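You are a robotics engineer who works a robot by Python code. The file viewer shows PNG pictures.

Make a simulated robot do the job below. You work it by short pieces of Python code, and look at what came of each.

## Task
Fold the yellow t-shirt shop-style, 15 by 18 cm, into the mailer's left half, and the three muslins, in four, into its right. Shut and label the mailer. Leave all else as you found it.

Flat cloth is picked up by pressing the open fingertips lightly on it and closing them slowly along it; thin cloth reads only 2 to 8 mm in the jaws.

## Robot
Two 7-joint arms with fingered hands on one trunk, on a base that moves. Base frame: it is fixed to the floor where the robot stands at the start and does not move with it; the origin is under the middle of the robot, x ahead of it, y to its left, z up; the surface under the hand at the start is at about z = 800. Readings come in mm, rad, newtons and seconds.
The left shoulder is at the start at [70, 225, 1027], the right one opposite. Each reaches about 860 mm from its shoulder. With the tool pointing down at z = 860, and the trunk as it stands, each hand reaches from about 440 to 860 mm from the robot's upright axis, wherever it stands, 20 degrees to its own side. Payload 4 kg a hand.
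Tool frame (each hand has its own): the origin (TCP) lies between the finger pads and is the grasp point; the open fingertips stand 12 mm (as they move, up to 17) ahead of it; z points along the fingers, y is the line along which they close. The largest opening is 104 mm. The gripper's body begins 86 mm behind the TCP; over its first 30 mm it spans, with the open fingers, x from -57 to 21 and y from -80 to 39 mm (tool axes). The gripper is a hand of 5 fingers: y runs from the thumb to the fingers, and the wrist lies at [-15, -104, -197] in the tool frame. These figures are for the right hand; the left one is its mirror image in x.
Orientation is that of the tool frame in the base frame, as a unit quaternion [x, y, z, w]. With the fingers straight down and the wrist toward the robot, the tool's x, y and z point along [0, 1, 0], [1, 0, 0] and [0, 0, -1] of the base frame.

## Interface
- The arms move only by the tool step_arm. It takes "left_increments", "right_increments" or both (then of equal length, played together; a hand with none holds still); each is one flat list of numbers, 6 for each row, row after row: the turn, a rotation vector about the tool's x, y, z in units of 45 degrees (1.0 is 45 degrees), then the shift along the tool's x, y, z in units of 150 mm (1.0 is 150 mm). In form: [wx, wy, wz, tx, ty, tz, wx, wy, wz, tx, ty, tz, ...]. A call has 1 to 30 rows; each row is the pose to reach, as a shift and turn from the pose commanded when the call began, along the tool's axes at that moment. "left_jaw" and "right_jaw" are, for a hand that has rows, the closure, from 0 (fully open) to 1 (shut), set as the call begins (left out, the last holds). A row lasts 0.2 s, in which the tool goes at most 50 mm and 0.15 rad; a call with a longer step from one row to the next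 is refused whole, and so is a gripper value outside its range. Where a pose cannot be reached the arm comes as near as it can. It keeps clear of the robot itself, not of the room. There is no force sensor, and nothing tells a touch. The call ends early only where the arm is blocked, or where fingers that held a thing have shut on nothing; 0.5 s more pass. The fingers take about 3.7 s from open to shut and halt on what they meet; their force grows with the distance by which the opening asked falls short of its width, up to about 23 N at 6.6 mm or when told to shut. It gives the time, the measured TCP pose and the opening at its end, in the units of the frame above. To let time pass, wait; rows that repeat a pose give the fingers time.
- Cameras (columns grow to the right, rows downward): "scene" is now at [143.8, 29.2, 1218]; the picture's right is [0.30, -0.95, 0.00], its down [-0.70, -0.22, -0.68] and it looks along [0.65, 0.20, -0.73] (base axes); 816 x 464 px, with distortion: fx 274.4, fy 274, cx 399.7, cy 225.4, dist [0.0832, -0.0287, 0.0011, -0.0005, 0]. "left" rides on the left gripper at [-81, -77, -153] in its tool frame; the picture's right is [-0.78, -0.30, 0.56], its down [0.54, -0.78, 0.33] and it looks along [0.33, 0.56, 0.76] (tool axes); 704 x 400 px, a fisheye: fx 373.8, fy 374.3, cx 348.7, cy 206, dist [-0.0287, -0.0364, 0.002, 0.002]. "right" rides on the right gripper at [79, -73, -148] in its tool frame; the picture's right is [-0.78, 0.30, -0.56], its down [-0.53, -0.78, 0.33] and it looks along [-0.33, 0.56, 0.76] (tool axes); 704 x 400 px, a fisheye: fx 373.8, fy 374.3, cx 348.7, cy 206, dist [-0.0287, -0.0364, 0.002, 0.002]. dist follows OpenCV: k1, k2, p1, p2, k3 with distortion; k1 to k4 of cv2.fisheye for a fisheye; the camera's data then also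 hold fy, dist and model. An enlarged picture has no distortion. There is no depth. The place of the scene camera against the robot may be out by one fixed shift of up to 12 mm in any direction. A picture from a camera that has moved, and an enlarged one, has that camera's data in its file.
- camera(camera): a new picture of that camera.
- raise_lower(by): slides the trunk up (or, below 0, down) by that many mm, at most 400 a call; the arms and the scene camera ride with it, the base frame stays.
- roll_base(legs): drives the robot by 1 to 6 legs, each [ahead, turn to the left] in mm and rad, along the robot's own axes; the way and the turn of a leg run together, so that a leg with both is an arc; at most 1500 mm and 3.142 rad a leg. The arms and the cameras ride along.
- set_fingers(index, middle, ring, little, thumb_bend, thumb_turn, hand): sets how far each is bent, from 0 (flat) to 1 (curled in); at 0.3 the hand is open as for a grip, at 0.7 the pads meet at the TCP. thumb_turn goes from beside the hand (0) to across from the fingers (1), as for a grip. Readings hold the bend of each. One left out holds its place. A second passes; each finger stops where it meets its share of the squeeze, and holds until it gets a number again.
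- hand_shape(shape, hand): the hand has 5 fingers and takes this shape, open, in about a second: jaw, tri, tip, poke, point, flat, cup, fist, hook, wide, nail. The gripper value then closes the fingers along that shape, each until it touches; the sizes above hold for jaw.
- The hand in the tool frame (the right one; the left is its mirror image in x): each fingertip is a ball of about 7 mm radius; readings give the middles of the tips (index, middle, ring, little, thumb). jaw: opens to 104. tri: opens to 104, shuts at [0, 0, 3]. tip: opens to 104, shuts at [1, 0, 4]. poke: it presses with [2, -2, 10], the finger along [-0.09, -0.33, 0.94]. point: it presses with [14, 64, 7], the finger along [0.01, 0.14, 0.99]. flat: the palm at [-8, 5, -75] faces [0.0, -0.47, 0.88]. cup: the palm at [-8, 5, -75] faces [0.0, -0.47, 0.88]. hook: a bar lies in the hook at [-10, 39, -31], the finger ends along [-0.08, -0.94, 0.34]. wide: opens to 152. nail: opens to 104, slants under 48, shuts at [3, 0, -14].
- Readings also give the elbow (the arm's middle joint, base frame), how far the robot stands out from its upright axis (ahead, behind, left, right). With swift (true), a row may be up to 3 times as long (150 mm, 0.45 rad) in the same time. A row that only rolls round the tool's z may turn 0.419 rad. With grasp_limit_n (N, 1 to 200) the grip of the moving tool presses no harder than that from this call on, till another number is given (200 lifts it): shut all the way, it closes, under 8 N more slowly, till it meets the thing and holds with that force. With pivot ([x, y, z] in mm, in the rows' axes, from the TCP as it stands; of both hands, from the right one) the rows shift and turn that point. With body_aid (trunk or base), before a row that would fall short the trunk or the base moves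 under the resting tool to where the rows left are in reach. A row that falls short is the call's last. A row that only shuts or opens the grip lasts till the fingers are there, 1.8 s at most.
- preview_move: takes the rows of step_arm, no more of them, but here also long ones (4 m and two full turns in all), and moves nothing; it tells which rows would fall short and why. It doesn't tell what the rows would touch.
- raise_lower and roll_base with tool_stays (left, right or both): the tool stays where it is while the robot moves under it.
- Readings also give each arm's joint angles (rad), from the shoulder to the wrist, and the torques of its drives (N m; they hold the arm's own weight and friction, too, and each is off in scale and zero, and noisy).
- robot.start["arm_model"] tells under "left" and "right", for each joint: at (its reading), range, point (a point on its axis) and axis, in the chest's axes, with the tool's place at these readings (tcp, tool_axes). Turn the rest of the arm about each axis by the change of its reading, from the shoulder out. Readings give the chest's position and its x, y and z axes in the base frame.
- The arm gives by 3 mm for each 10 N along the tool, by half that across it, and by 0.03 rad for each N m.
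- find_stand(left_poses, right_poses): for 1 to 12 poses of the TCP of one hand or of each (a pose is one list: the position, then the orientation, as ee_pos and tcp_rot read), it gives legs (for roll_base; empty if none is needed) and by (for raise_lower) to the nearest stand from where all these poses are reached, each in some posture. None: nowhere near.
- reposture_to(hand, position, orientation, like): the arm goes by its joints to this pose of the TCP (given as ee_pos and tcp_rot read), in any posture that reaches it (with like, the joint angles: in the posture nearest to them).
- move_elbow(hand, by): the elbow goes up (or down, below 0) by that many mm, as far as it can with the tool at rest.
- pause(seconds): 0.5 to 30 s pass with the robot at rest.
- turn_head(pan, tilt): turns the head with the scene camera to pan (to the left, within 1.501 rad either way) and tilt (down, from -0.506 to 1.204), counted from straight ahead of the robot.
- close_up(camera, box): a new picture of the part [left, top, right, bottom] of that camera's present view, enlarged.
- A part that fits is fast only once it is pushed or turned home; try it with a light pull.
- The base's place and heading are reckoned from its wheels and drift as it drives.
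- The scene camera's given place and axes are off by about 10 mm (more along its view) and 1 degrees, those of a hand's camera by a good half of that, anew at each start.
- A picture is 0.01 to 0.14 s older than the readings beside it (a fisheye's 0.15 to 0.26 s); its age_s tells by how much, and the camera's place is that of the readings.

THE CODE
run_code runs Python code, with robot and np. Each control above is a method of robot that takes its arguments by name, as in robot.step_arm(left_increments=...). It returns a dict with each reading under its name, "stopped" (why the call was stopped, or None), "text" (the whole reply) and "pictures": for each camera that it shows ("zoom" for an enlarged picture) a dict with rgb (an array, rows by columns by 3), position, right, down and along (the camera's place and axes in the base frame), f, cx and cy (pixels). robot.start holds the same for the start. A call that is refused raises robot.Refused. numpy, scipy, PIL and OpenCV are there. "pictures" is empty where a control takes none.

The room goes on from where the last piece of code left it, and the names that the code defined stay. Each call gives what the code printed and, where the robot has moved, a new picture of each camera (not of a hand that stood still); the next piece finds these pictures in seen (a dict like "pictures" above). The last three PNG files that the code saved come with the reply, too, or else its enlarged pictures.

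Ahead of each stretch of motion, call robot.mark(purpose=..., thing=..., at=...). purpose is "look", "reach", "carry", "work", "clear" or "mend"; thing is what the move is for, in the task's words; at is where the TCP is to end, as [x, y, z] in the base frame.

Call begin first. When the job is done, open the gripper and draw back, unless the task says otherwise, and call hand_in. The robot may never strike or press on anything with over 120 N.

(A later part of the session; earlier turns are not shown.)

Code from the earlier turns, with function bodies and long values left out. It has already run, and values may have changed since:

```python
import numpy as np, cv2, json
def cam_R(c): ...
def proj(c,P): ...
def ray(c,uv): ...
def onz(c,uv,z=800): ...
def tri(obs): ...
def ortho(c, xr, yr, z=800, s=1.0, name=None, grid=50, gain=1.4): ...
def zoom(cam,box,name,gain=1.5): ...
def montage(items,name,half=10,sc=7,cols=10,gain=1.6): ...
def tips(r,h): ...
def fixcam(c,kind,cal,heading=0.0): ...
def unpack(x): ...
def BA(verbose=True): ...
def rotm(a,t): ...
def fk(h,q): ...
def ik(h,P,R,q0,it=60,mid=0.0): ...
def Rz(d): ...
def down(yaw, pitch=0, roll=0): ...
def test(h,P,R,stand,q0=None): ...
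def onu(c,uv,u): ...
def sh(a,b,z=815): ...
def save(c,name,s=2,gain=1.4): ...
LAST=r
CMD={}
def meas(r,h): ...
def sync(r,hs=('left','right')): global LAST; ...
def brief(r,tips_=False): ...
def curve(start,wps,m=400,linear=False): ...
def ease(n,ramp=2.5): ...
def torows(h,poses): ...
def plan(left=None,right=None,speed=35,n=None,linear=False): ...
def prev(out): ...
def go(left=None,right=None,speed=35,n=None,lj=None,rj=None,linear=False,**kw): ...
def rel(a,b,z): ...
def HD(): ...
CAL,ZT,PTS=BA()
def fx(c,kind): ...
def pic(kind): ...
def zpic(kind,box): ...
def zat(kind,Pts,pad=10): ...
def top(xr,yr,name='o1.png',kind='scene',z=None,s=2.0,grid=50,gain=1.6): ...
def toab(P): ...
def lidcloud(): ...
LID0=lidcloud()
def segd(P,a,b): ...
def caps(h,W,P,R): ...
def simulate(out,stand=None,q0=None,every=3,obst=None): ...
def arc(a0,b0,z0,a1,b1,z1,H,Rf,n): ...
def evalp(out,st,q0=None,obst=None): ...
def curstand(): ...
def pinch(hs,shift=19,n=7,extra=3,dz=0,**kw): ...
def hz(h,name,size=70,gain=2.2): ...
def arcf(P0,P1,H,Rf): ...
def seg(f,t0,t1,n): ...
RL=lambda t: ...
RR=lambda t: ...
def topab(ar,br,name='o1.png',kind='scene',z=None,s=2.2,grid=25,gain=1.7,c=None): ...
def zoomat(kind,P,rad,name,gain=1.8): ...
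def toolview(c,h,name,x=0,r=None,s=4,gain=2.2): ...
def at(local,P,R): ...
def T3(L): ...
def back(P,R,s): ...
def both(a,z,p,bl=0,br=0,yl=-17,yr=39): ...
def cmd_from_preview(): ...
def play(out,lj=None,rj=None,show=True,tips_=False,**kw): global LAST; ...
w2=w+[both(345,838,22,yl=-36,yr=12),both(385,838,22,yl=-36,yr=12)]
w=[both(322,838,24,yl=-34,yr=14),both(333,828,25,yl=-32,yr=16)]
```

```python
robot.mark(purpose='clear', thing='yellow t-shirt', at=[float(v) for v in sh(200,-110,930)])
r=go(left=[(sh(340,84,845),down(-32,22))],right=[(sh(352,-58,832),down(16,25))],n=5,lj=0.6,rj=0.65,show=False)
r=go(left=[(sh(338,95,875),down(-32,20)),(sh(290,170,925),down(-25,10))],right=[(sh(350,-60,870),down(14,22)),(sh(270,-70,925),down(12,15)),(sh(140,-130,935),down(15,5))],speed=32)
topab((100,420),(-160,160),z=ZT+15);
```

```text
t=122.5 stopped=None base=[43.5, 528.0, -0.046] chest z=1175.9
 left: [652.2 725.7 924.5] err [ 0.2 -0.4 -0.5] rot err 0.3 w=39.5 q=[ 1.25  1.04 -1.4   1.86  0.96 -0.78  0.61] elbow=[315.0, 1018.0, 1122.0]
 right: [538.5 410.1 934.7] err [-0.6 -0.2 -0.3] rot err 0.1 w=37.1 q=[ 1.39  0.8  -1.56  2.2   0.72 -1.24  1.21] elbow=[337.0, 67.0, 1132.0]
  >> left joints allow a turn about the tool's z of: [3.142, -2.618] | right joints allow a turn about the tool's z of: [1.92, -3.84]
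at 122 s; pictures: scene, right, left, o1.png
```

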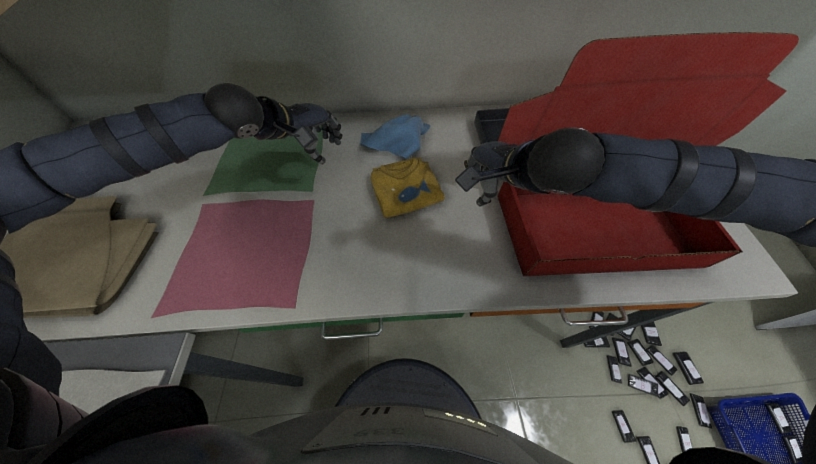

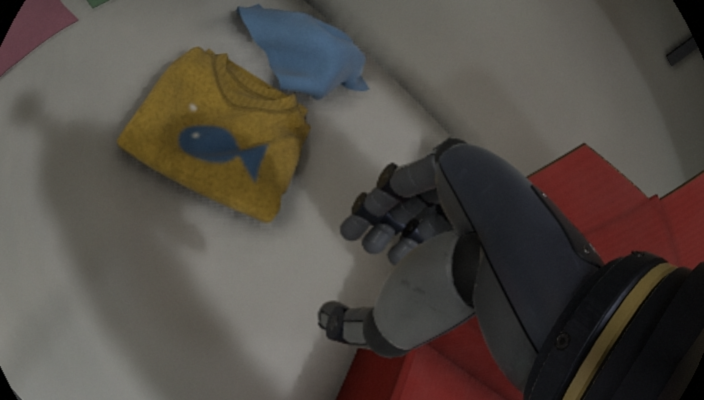

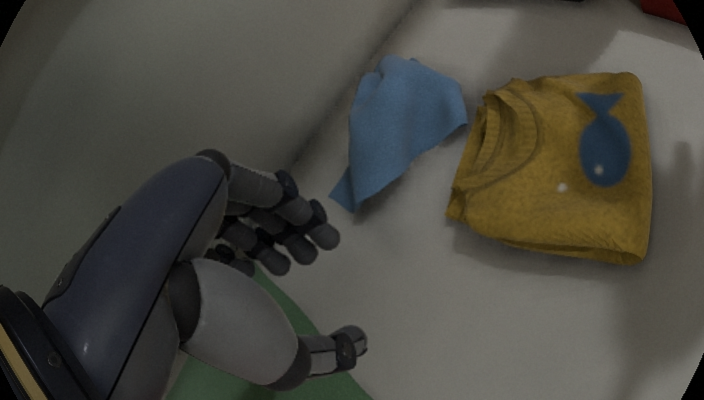

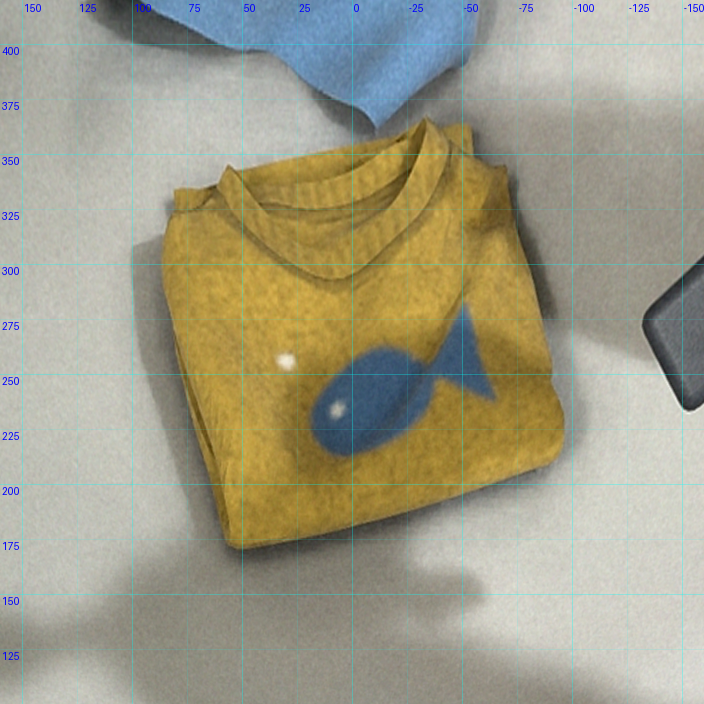

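```python
za=zoomat('scene',sh(265,0,815),110,'z1.png'); zb=zoomat('right',sh(265,0,815),110,'z2.png',2.2); zc=zoomat('left',sh(265,0,815),110,'z3.png',2.2)
```

```text
at 122 s; pictures: z1.png, z2.png, z3.png
```

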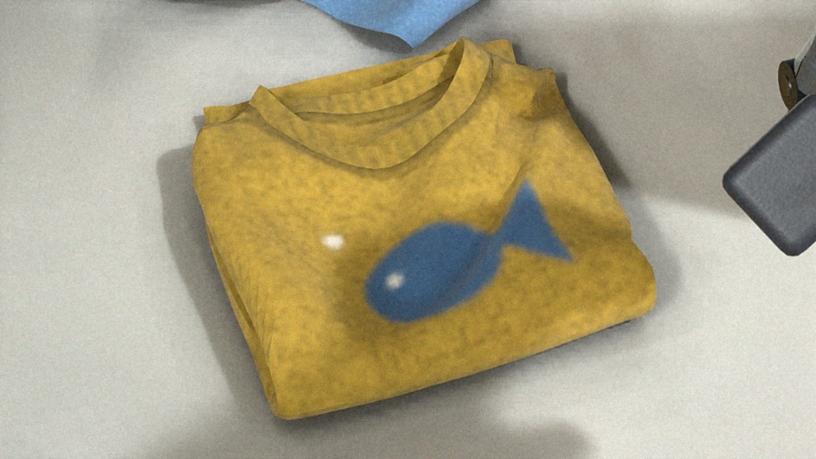

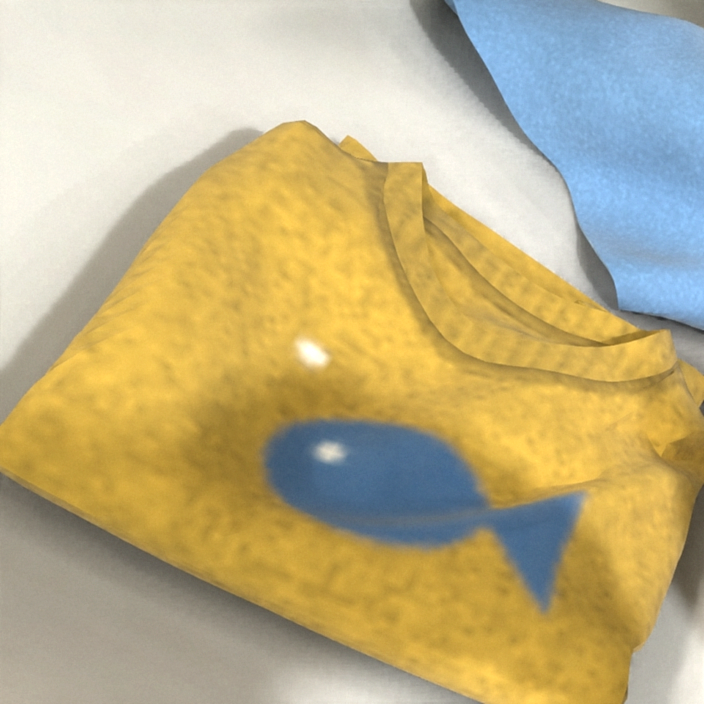

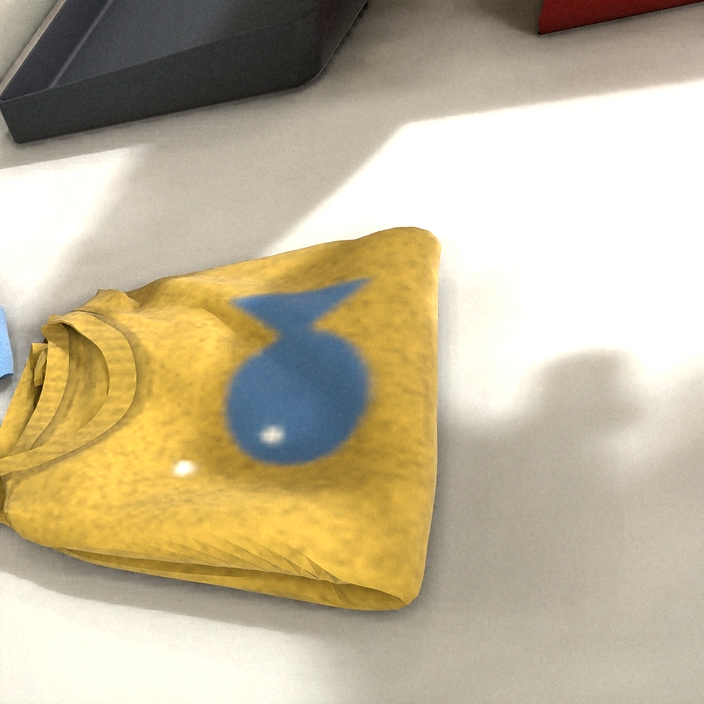

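```python
T3([('bubble',[(za,(332,241)),(zb,(311,353)),(zc,(184,468))]),('eye',[(za,(394,280)),(zb,(329,451)),(zc,(272,434))]),('tail up',[(za,(527,179)),(zb,(585,492)),(zc,(231,301))]),('tail low',[(za,(574,262)),(zb,(546,613)),(zc,(371,279))]),
('collar L',[(za,(260,85)),(zb,(422,162))]),('collar R',[(za,(463,38)),(zb,(668,331)),(zc,(50,322))]),('hem L',[(za,(204,107)),(zb,(348,136))]),('fold L',[(za,(283,415)),(zc,(410,603))]),('fold R',[(za,(652,300)),(zc,(432,236))])])
print(toab(onz(za,[[513,41]],815)),toab(onz(zc,[[438,420]],815)),toab(onz(za,[[470,368]],810)))
```

```text
bubble ab [251.2  30.4] xyz [630.2 582.9 818.4] [1.1 0.5 0.7]
eye ab [228.2   7.2] xyz [610.2 557.1 819.8] [1.1 0.7 0.6]
tail up ab [266. -49.] xyz [654.5 505.8 831.1] [1.3 0.6 0.8]
tail low ab [223.1 -62.5] xyz [613.5 487.2 830.5] [1.  0.4 0.9]
collar L ab [336.2  56. ] xyz [711.6 618.5 822.7] [0.4 0.4]
collar R ab [350.6 -32.7] xyz [736.5 532.2 827.4] [1.6 1.  0.7]
hem L ab [339.5  81.3] xyz [711.8 643.9 807.8] [0.8 0.8]
fold L ab [171.9  54.6] xyz [548.6 597.4 814.1] [1.4 1.4]
fold R ab [213.9 -93.5] xyz [608.1 455.4 818.5] [1.1 1.1]
[[361.751 -55.304]] [[186.663 -12.713]] [[191.89  -19.606]]
at 122 s; pictures: none, as the robot has not moved
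```

```python
zm=zpic('scene',[480,150,760,300]); save(zm,'z1.png',1.6,1.7)
```

```text
at 122 s; pictures: z1.png
```

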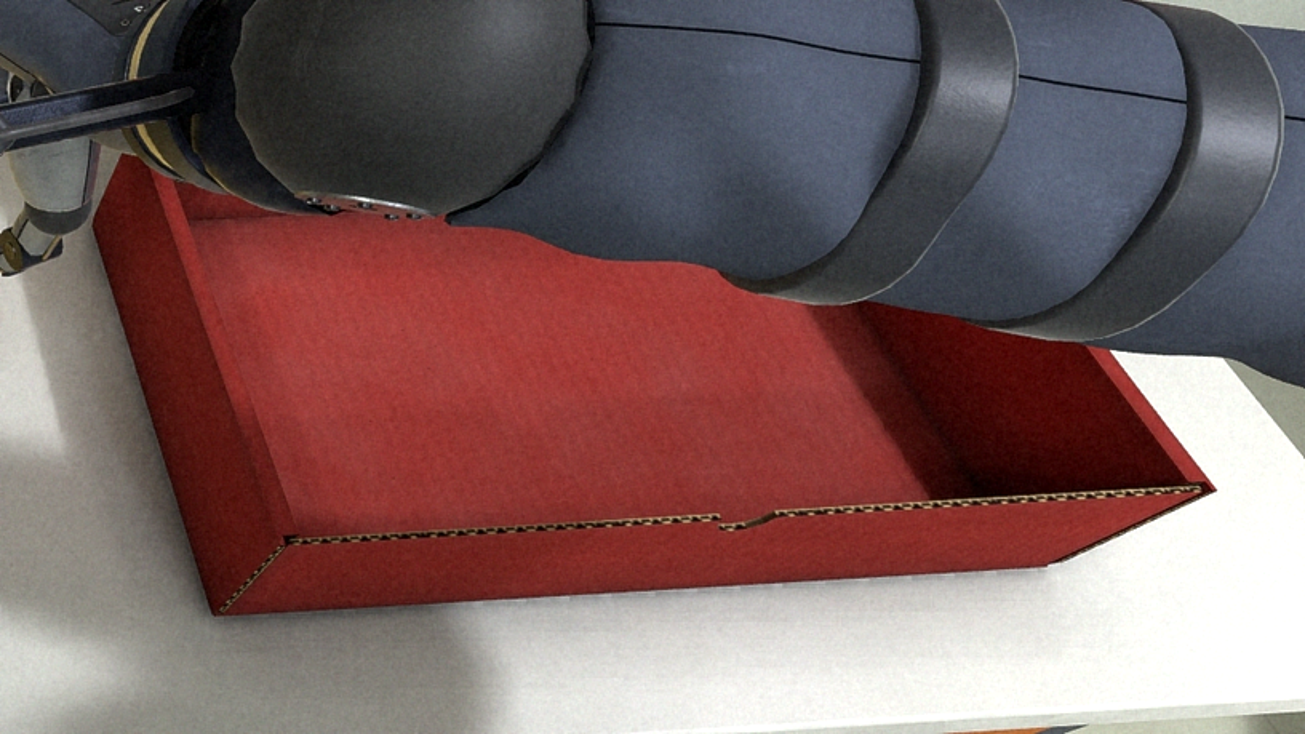

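```python
FLb,FRb,BLb=onz(zm,np.array([[213,615],[1053,566],[93,226]])/1.6,ZT); print(FLb,FRb,BLb,np.linalg.norm(FLb-FRb),np.linalg.norm(FLb-BLb))
ma=np.arctan2(-(FLb-FRb)[0],(FLb-FRb)[1]); print(np.degrees(ma), np.degrees(np.arctan2((BLb-FLb)[1],(BLb-FLb)[0])))
for zz in (868,870,872): print(zz,onz(zm,np.array([[277,543],[1216,490],[292,536]])/1.6,zz).round(1))
MO=(FLb+FRb)/2*[1,1,0]; MA=np.array([np.cos(ma),np.sin(ma),0]); MB=np.array([-np.sin(ma),np.cos(ma),0]); MY=np.degrees(ma)
def mb(a,b,z): return MO+a*MA+b*MB+[0,0,z]
def tom(P): P=np.array(P,float); d=P[...,:2]-MO[:2]; return np.stack([d@MA[:2],d@MB[:2]],-1)
OFF=np.r_[(FLb-PTS['FLb'])[:2],0]; print(OFF, tom(LID0[11]+OFF), tom(np.array([636,363,1054.])+OFF))
PY=22.7; PA=Rz(PY)[:,0]; E=sh(189,-19,0)
def scoop(g,p,fwd,zt=807.3):
    R=down(PY,p); T=E+PA*fwd+[0,0,zt]; return at([0,-g,3],T,R)
p0=scoop(22.3,28,-10); p1=scoop(8,35,16)
carry=[(p1[0]+[-8,-3,60],down(PY,30)),(sh(160,-30,980),down(18,20)),(sh(130,-120,1075),down(12,15)),(mb(115,88,1075),down(MY,15)),(mb(125,88,975),down(MY,20)),(mb(85,88,900),down(MY,10)),(mb(42,88,825),down(MY,-18))]
pl=plan(right=[(p0[0]+[-10,-15,50],p0[1]),p0,p1]+carry); simulate(pl);
```

```text
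[421.932 295.27  799.624] [461.308 -74.107 799.624] [634.566 317.667 799.624] 371.46984102445924 213.80995481590588
6.084727275972971 6.012893578633671
868 [[424.3 294.4 868. ]
 [463.7 -79.3 868. ]
 [427.6 287.9 868. ]]
870 [[423.3 295.4 870. ]
 [462.6 -76.8 870. ]
 [426.6 289.  870. ]]
872 [[422.3 296.4 872. ]
 [461.5 -74.3 872. ]
 [425.6 290.  872. ]]
[-4.11   5.126  0.   ] [220.51  183.002] [216.497 235.926]
 2 | r e0 m0.37(q4) elb[ 360.  104. 1090.] clr 74 palm-lid
 5 | r e0 m0.61(q4) elb[ 349.  144. 1012.] clr 62 fore-lid
 8 | r e0 m0.55(q4) elb[ 353.  143. 1020.] clr 83 fore-lid
11 | r e0 m0.32(q4) elb[ 379.  139. 1077.] clr 113 palm-lid
14 | r e0 m0.20(q4) elb[ 371.  102. 1143.] clr 96 fing-lid
17 | r e0 m0.16(q4) elb[ 289.   25. 1163.] clr 71 palm-lid
20 | r e0 m0.26(q4) elb[ 181.  -22. 1170.] clr 69 palm-lid
23 | r e0 m0.26(q4) elb[ 163.  -25. 1162.] clr 62 palm-lid
26 | r e0 m0.28(q4) elb[ 158.  -25. 1146.] clr 82 palm-lid
29 | r e0 m0.38(q4) elb[ 181.  -19. 1131.] clr 41 fing-lid
32 | r e0 m0.49(q4) elb[ 206.  -10. 1120.] clr 34 palm-lid
at 122 s; pictures: none, as the robot has not moved
```

```python
robot.mark(purpose='reach', thing='yellow t-shirt', at=[float(v) for v in p0[0]])
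r=go(right=[(p0[0]+[-12,-18,55],p0[1]),(p0[0]+[-3,-1,15],p0[1]),p0],speed=22,rj=0.72,tips_=True)
hz('right','z1.png',90)
out={'right':[scoop(22.3+(8-22.3)*t,28+7*t,-10+26*t) for t in [.17,.36,.55,.74,.9,1,1,1]]}
r=play(out,rj=1,tips_=True)
hz('right','z2.png',90); zoomat('left',E+[0,0,815],60,'z3.png',2.2);
```

```text
t=125.1 stopped=None base=[43.5, 528.0, -0.046] chest z=1176.5
 left: [651.4 725.3 924.6] err [-0.6 -0.8 -0.4] rot err 0.4 w=39.5 q=[ 1.25  1.04 -1.4   1.86  0.95 -0.78  0.61] elbow=[315.0, 1018.0, 1122.0]
    tips [[-5.7, 28.3, 3.8], [11.0, 27.9, 4.0], [27.3, 28.4, -0.1], [43.7, 30.1, -11.4], [-0.9, -29.2, 2.9]] bend [0.53, 0.54, 0.54, 0.54, 0.54, 1.0]
 right: [581.2 529.2 821.8] err [-0.9 -0.3  1.4] rot err 0.3 w=27.6 q=[ 1.01  0.5  -1.68  1.88 -0.19 -0.99  1.51] elbow=[353.0, 147.0, 1016.0]
    tips [[5.6, 21.2, 4.2], [-11.5, 22.4, 4.7], [-27.8, 23.0, 0.3], [-43.4, 24.1, -11.6], [0.3, -21.0, 3.2]] bend [0.59, 0.58, 0.59, 0.59, 0.59, 1.0]
  >> right joints allow a turn about the tool's z of: [1.92, -3.84]
t=127.1 stopped=None base=[43.5, 528.0, -0.046] chest z=1176.4
 left: [651.2 725.2 924.7] err [-0.8 -0.9 -0.3] rot err 0.4 w=39.5 q=[ 1.25  1.04 -1.4   1.86  0.95 -0.78  0.61] elbow=[315.0, 1018.0, 1122.0]
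    tips [[-5.7, 28.3, 3.8], [11.0, 27.9, 4.0], [27.3, 28.4, -0.1], [43.7, 30.1, -11.4], [-0.9, -29.2, 2.9]] bend [0.53, 0.54, 0.54, 0.54, 0.54, 1.0]
 right: [592.6 534.2 816.7] err [-1.  -0.2  2.4] rot err 0.4 w=0.0 q=[ 0.93  0.49 -1.65  1.81 -0.42 -0.95  1.6 ] elbow=[341.0, 152.0, 995.0]
    tips [[8.2, 7.1, 4.6], [-11.3, 5.6, 4.8], [-28.1, -0.3, 1.5], [-42.7, 2.3, -11.5], [1.3, -7.6, 3.5]] bend [0.66, 0.7, 0.71, 0.72, 0.7, 1.0]
  >> right joints allow a turn about the tool's z of: [2.094, -3.84]
at 127 s; pictures: scene, right, z1.png, z2.png, z3.png
```

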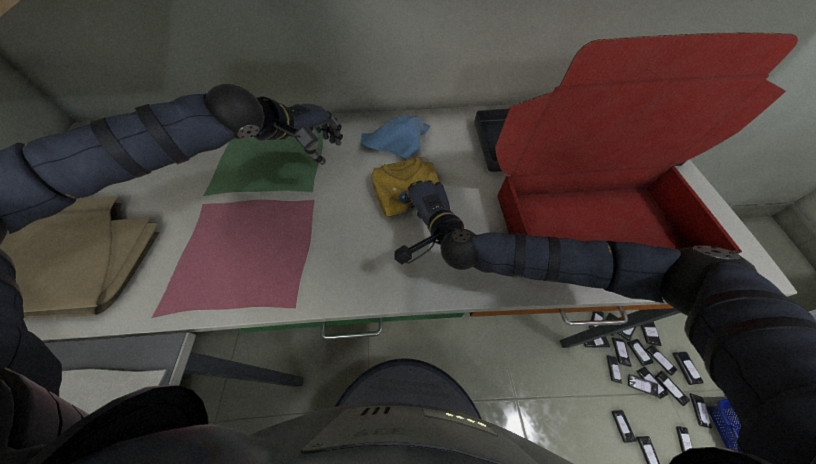

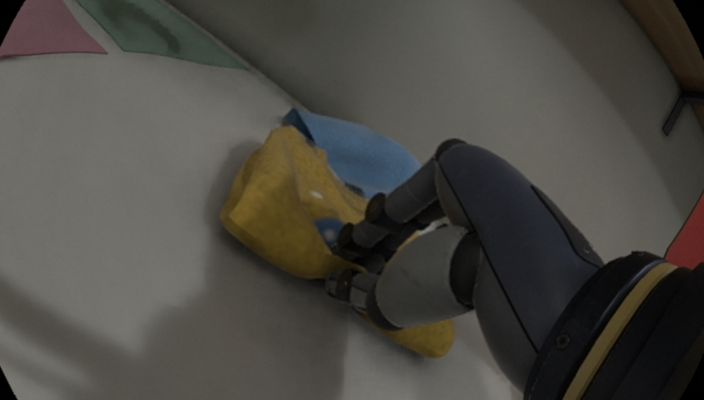

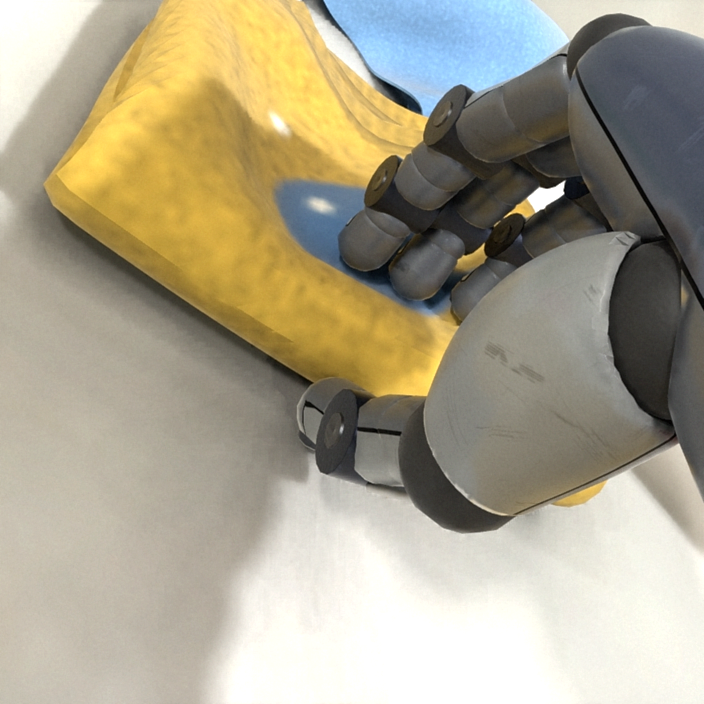

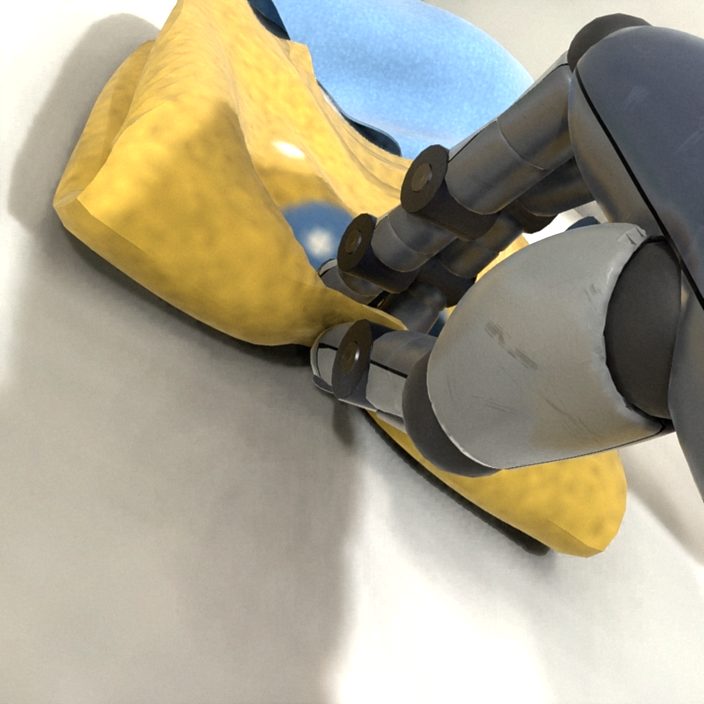

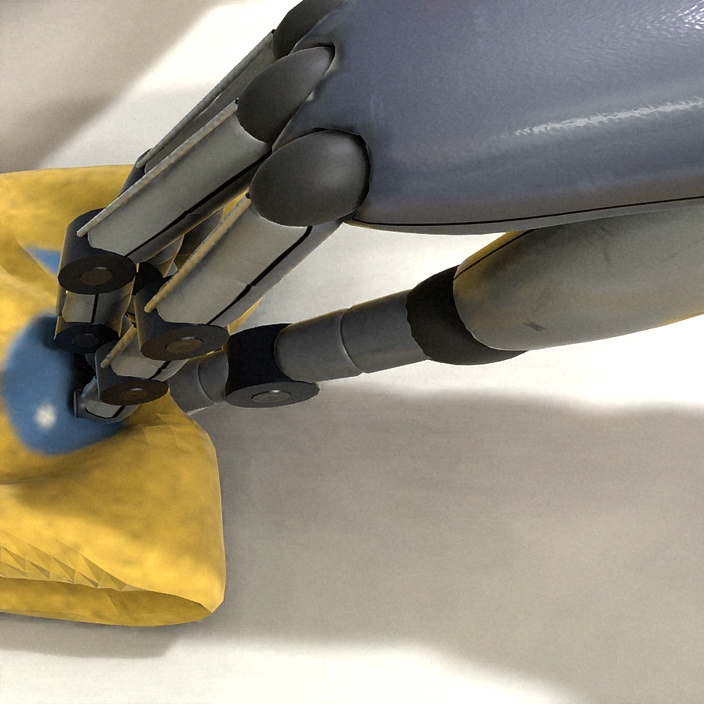

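```python
robot.mark(purpose='carry', thing='yellow t-shirt', at=[float(v) for v in mb(42,88,825)])
r=go(right=[(p1[0]+[0,0,60],down(PY,32)),(sh(190,-25,970),down(20,25)),(sh(150,-50,1050),down(15,20))],speed=20,tips_=True)
P=CMD['right'][0]; zoomat('left',P-[0,0,80],130,'z3.png',2.2); zoomat('scene',P-[0,0,80],130,'z1.png');
```

```text
t=130.7 stopped=None base=[43.5, 528.0, -0.046] chest z=1176.2
 left: [652.  725.3 924.1] err [ 0.  -0.8 -0.9] rot err 0.4 w=39.5 q=[ 1.25  1.04 -1.4   1.86  0.95 -0.78  0.61] elbow=[315.0, 1018.0, 1122.0]
    tips [[-5.7, 28.3, 3.8], [11.0, 27.9, 4.0], [27.3, 28.4, -0.1], [43.7, 30.1, -11.4], [-0.9, -29.2, 2.9]] bend [0.53, 0.54, 0.54, 0.54, 0.54, 1.0]
 right: [ 539.2  490.5 1048.7] err [-0.2 -0.4 -1.3] rot err 0.2 w=0.0 q=[ 1.46  0.57 -1.38  2.28  0.61 -1.51  1.34] elbow=[388.0, 126.0, 1149.0]
    tips [[7.9, 5.8, 4.8], [-10.6, 6.1, 5.5], [-27.7, -0.7, 0.2], [-42.7, 2.3, -11.5], [1.3, -7.6, 3.5]] bend [0.66, 0.7, 0.72, 0.72, 0.7, 1.0]
  >> right joints allow a turn about the tool's z of: [1.571, -4.189]
at 133 s; pictures: scene, right, z3.png, z1.png
```

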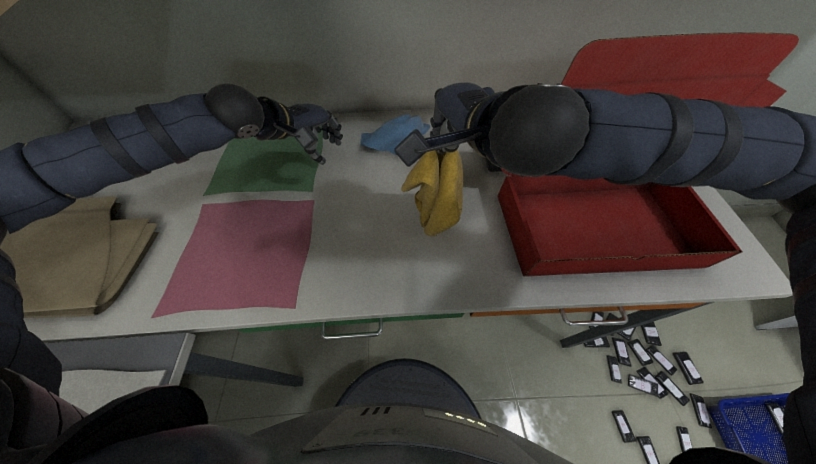

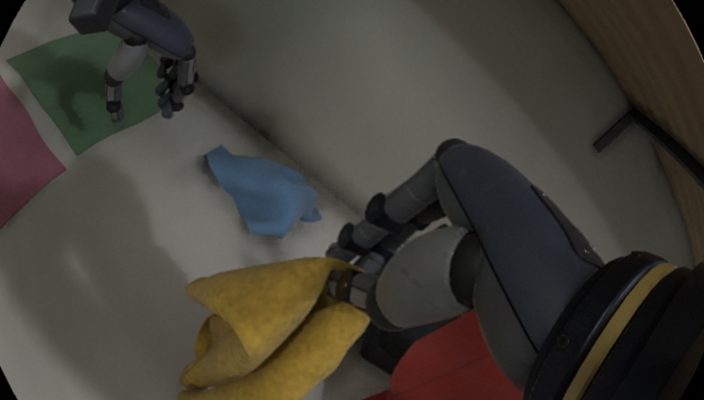

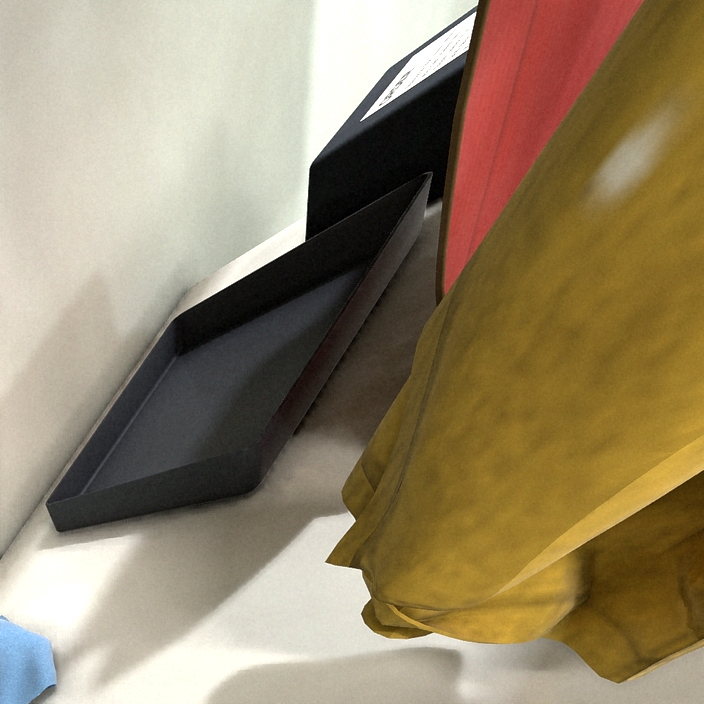

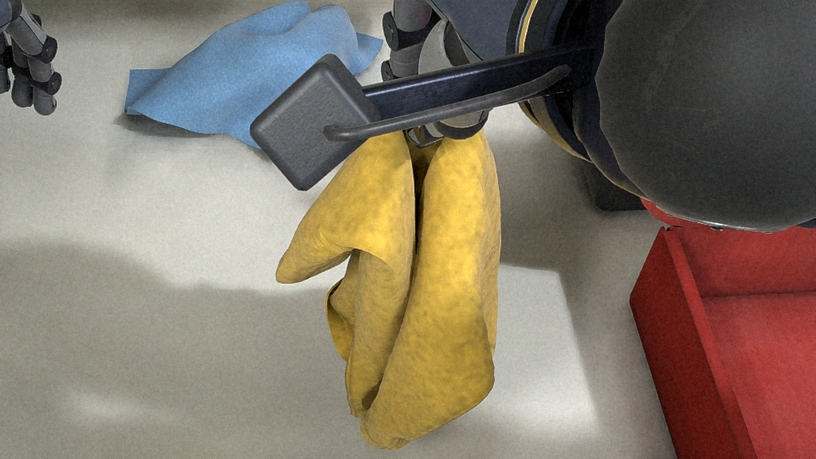

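```python
cl=pic('left'); cr=pic('right'); save(cl,'z1.png',1.6,2.0); save(cr,'z2.png',1.6,2.0); za=zoomat('scene',P-[0,0,80],130,'z3.png');
```

```text
at 133 s; pictures: z1.png, z2.png, z3.png
```

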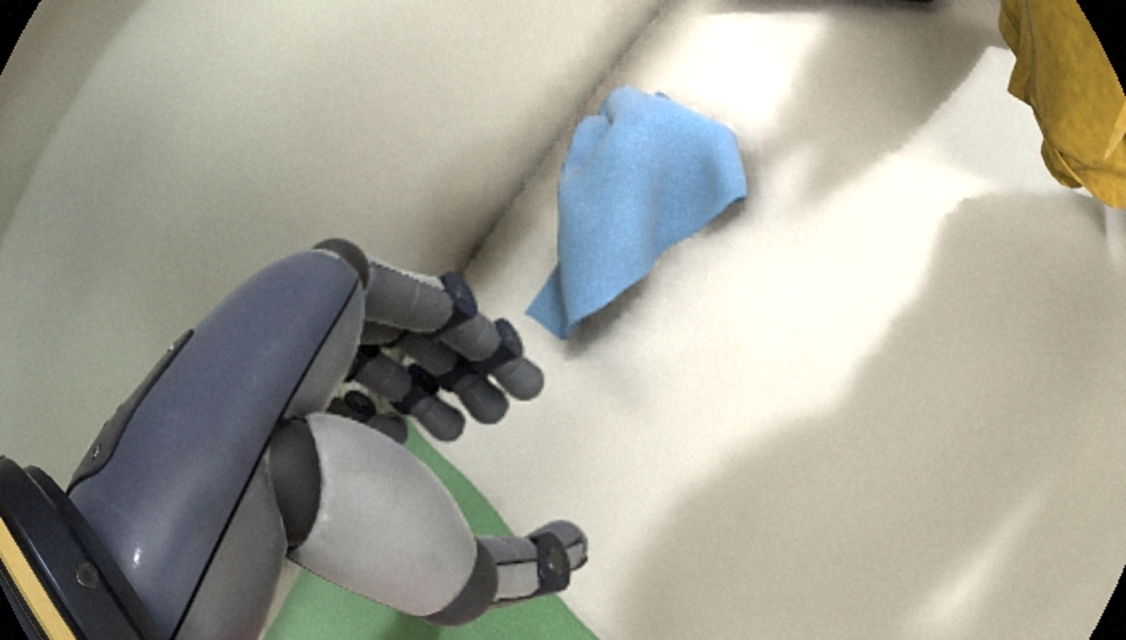

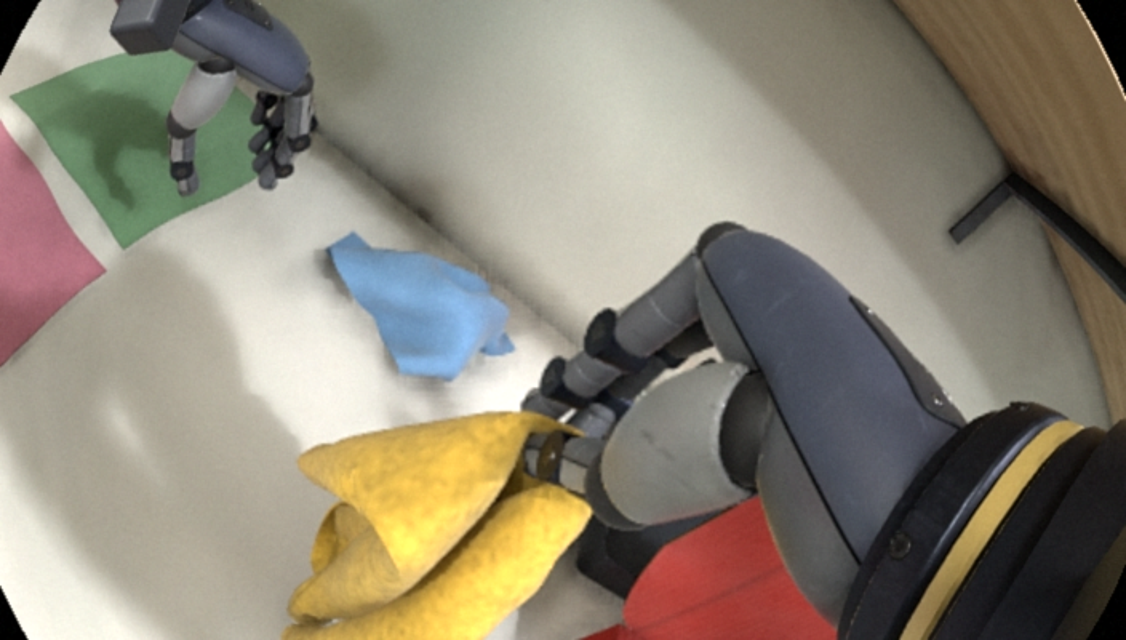

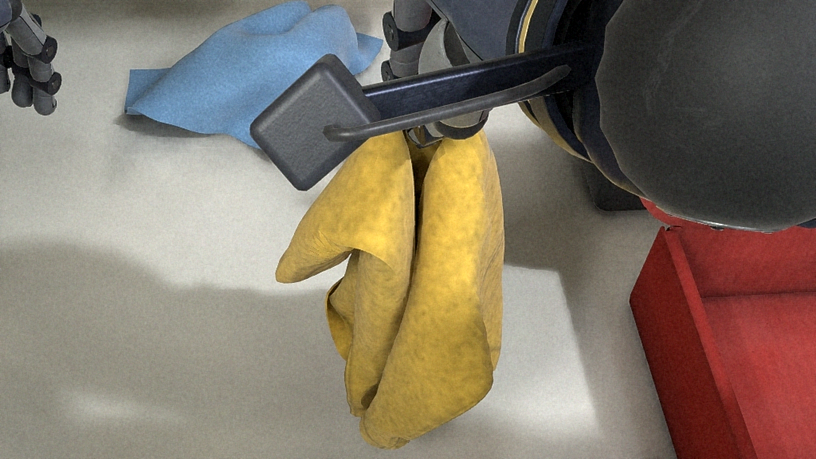

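```python
T3([('L tip',[(za,(278,278)),(cr,(300/1.6,463/1.6))]),('L2',[(za,(358,250)),(cr,(380/1.6,545/1.6))]),('low',[(za,(352,414)),(cr,(292/1.6,612/1.6))])])
robot.mark(purpose='mend', thing='yellow t-shirt', at=[float(v) for v in sh(95,10,824)])
pl=plan(right=[(sh(225,0,1010),down(10,25)),(sh(250,10,965),down(7,30)),(sh(205,10,900),down(7,35)),(sh(140,10,850),down(7,35)),(sh(95,10,826),down(7,33))],speed=18)
print(evalp(pl,curstand())[0]); r=play(pl)
topab((25,350),(-150,160),z=ZT+15); zoomat('left',sh(170,10,815),120,'z3.png',2.2);
```

```text
L tip ab [161.1  13.7] xyz [542.7 555.4 924.7] [0.1 0.1]
L2 ab [ 88.3 -16.6] xyz [ 474.1  516.6 1028.7] [1.1 1.1]
low ab [125.6 -28.6] xyz [512.7 509.2 835.5] [0.8 0.8]
{'right': [0, (0.25, 4), (70, 'upper-lid')]}
t=138.3 stopped=None base=[43.5, 528.0, -0.046] chest z=1176.0
 left: [651.9 725.3 924.2] err [-0.1 -0.8 -0.8] rot err 0.4 w=39.5 q=[ 1.25  1.04 -1.4   1.86  0.95 -0.78  0.61] elbow=[315.0, 1018.0, 1121.0]
 right: [476.6 543.3 825.5] err [-1.  -0.5 -0.5] rot err 0.1 w=0.0 q=[ 0.97  0.3  -1.92  2.07 -0.39 -1.7   1.76] elbow=[365.0, 210.0, 988.0]
  >> right joints allow a turn about the tool's z of: [1.222, -2.094]
at 141 s; pictures: scene, right, o1.png, z3.png
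```

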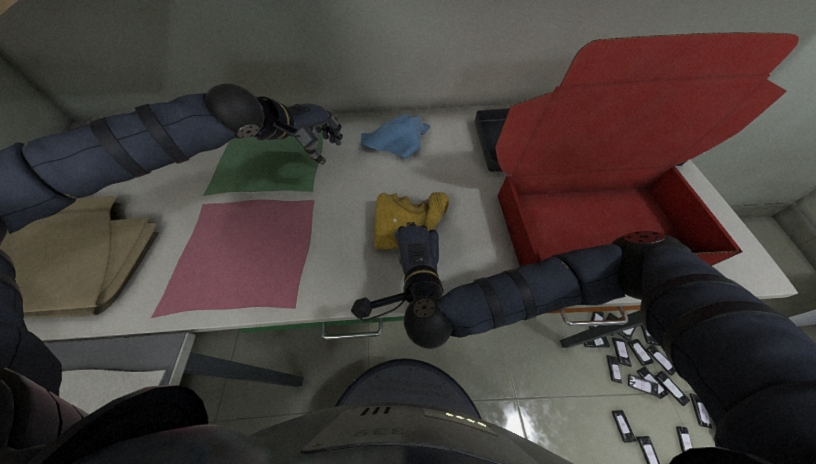

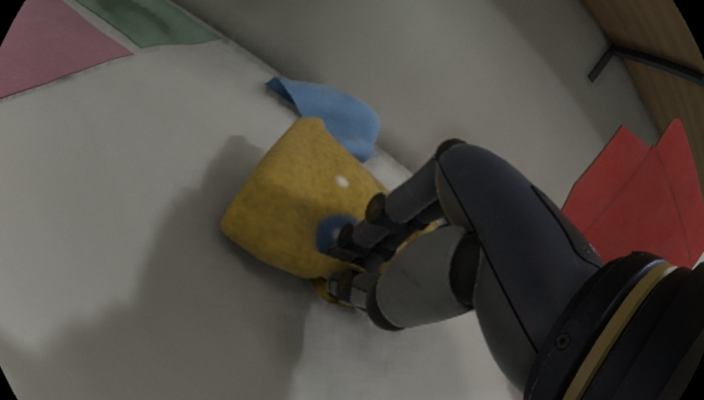

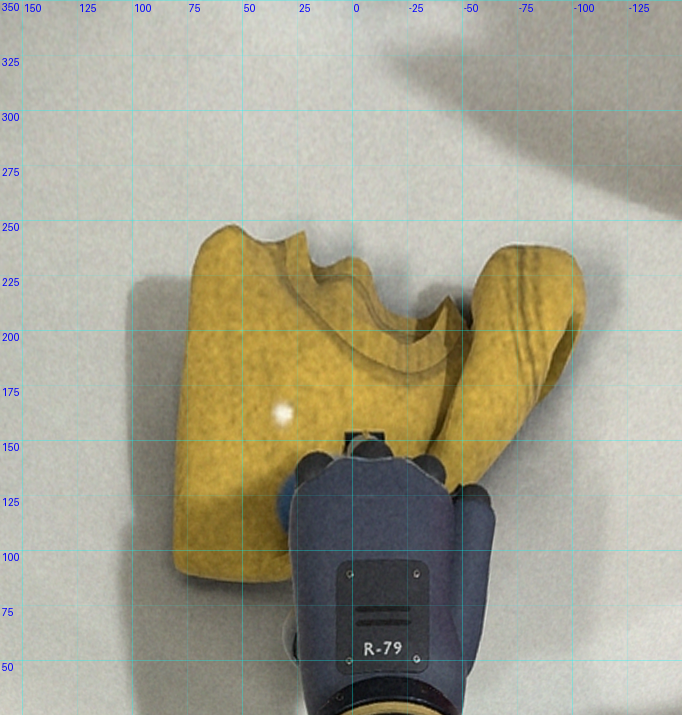

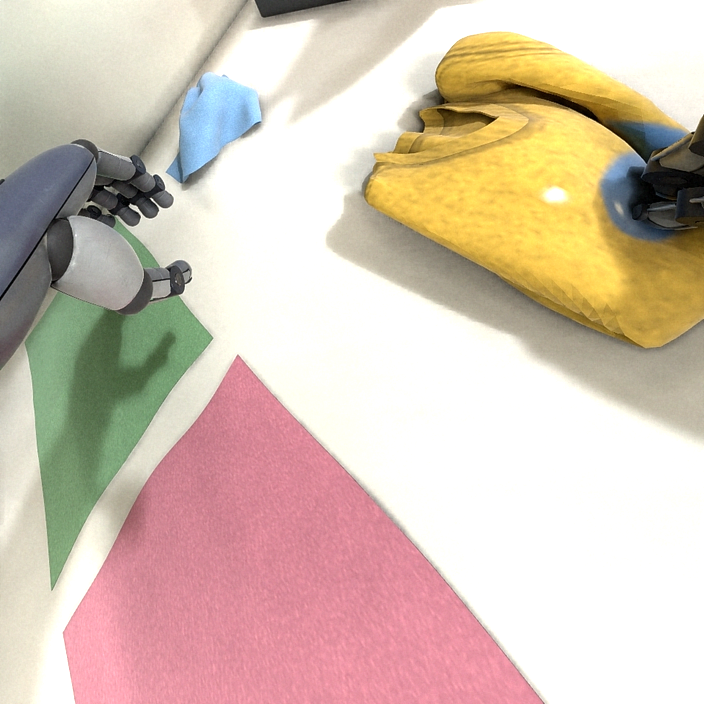

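```python
robot.mark(purpose='clear', thing='yellow t-shirt', at=[float(v) for v in sh(90,-130,930)])
r=go(right=[(sh(88,10,829),down(7,30))],n=5,rj=0.65,show=False)
r=go(right=[(sh(72,8,860),down(9,25)),(sh(75,-60,915),down(25,12)),(sh(90,-130,930),down(35,5))],speed=30)
topab((25,300),(-150,130),z=ZT+15,s=3); za=zoomat('scene',sh(160,0,815),110,'z1.png');zb=zoomat('right',sh(160,0,815),110,'z2.png',2.2); zc=zoomat('left',sh(160,0,815),110,'z3.png',2.2)
```

```text
t=145.7 stopped=None base=[43.5, 528.0, -0.046] chest z=1176.3
 left: [651.9 725.2 924.2] err [-0.1 -0.9 -0.8] rot err 0.4 w=39.5 q=[ 1.25  1.04 -1.4   1.86  0.95 -0.78  0.61] elbow=[315.0, 1018.0, 1122.0]
 right: [489.2 403.8 929.6] err [-0.3 -0.5 -0.4] rot err 0.4 w=37.4 q=[ 1.45  0.97 -1.66  2.31  0.84 -0.95  0.9 ] elbow=[297.0, 31.0, 1150.0]
  >> right joints allow a turn about the tool's z of: [1.92, -3.84]
at 146 s; pictures: scene, right, z1.png, z2.png, z3.png
```

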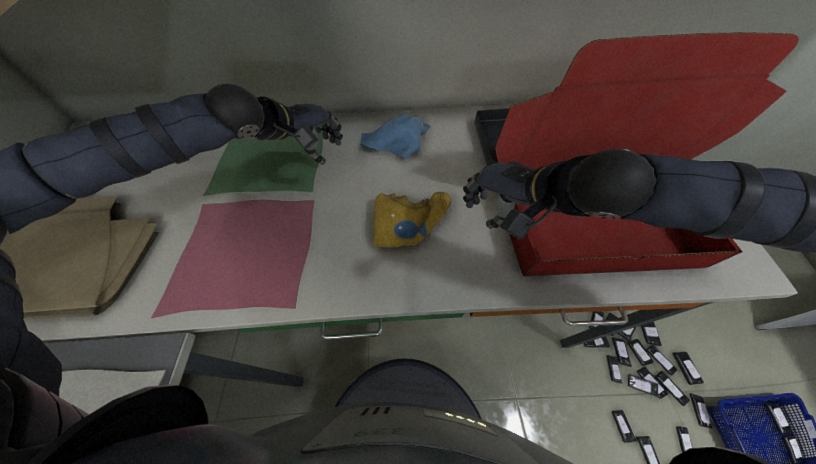

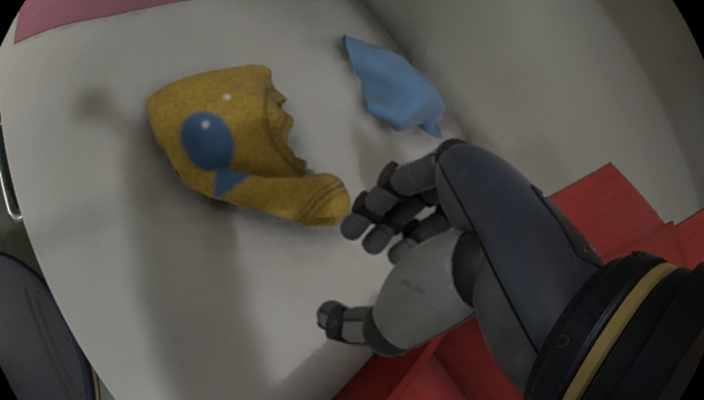

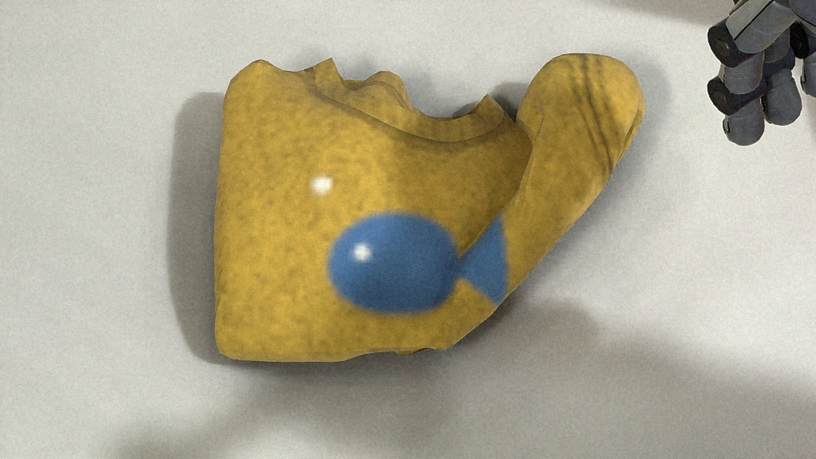

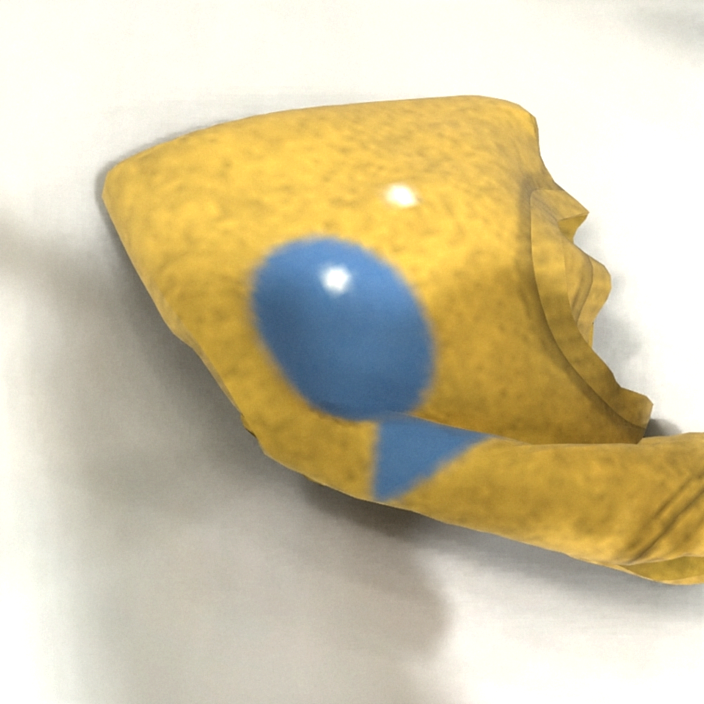

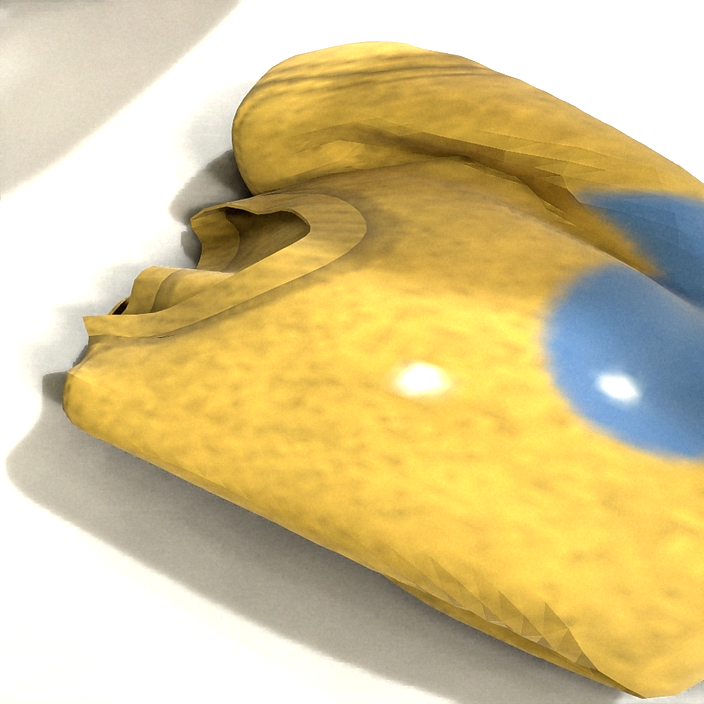

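```python
T3([('L shoulder',[(za,(258,61)),(zb,(533,118)),(zc,(68,378))]),('collar L',[(za,(331,57)),(zb,(588,211)),(zc,(84,317))]),('collar R',[(za,(488,94)),(zb,(652,403)),(zc,(193,215))]),('collar R base',[(za,(506,120)),(zb,(642,440)),(zc,(240,196))]),
('bubble',[(za,(321,185)),(zb,(400,195)),(zc,(423,379))]),('tail up',[(za,(498,215)),(zb,(497,437)),(zc,(575,193))]),('back collar',[(za,(388,71)),(zb,(611,275)),(zc,(150,267))])])
print(toab(onz(za,[[585,54],[645,95],[517,115]],825)))
zb=zoomat('right',sh(215,-55,815),55,'z2.png',2.2); zc=zoomat('left',sh(215,-55,815),55,'z3.png',2.2); za2=zoomat('scene',sh(215,-55,815),55,'z1.png')
```

```text
L shoulder ab [224.7  59.5] xyz [600.5 608.6 840.8] [0.8 0.3 1.1]
collar L ab [234.1  27.6] xyz [613.6 578.  828.6] [1.  0.4 0.6]
collar R ab [223.5 -41.4] xyz [611.4 508.3 809. ] [2.  1.4 0.7]
collar R base ab [210.9 -50.5] xyz [600.  497.7 807.9] [1.5 0.9 2.3]
bubble ab [150.2  35.7] xyz [529.3 576.  851.6] [0.5 0.3 0.2]
tail up ab [140.1 -36.1] xyz [527.9 503.5 837.5] [0.3 0.9 1.2]
back collar ab [222.2   2. ] xyz [604.8 551.2 831.1] [0.7 0.5 0.4]
[[ 230.374  -86.878]
 [ 205.322 -109.692]
 [ 198.943  -52.267]]
at 146 s; pictures: z2.png, z3.png, z1.png
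```

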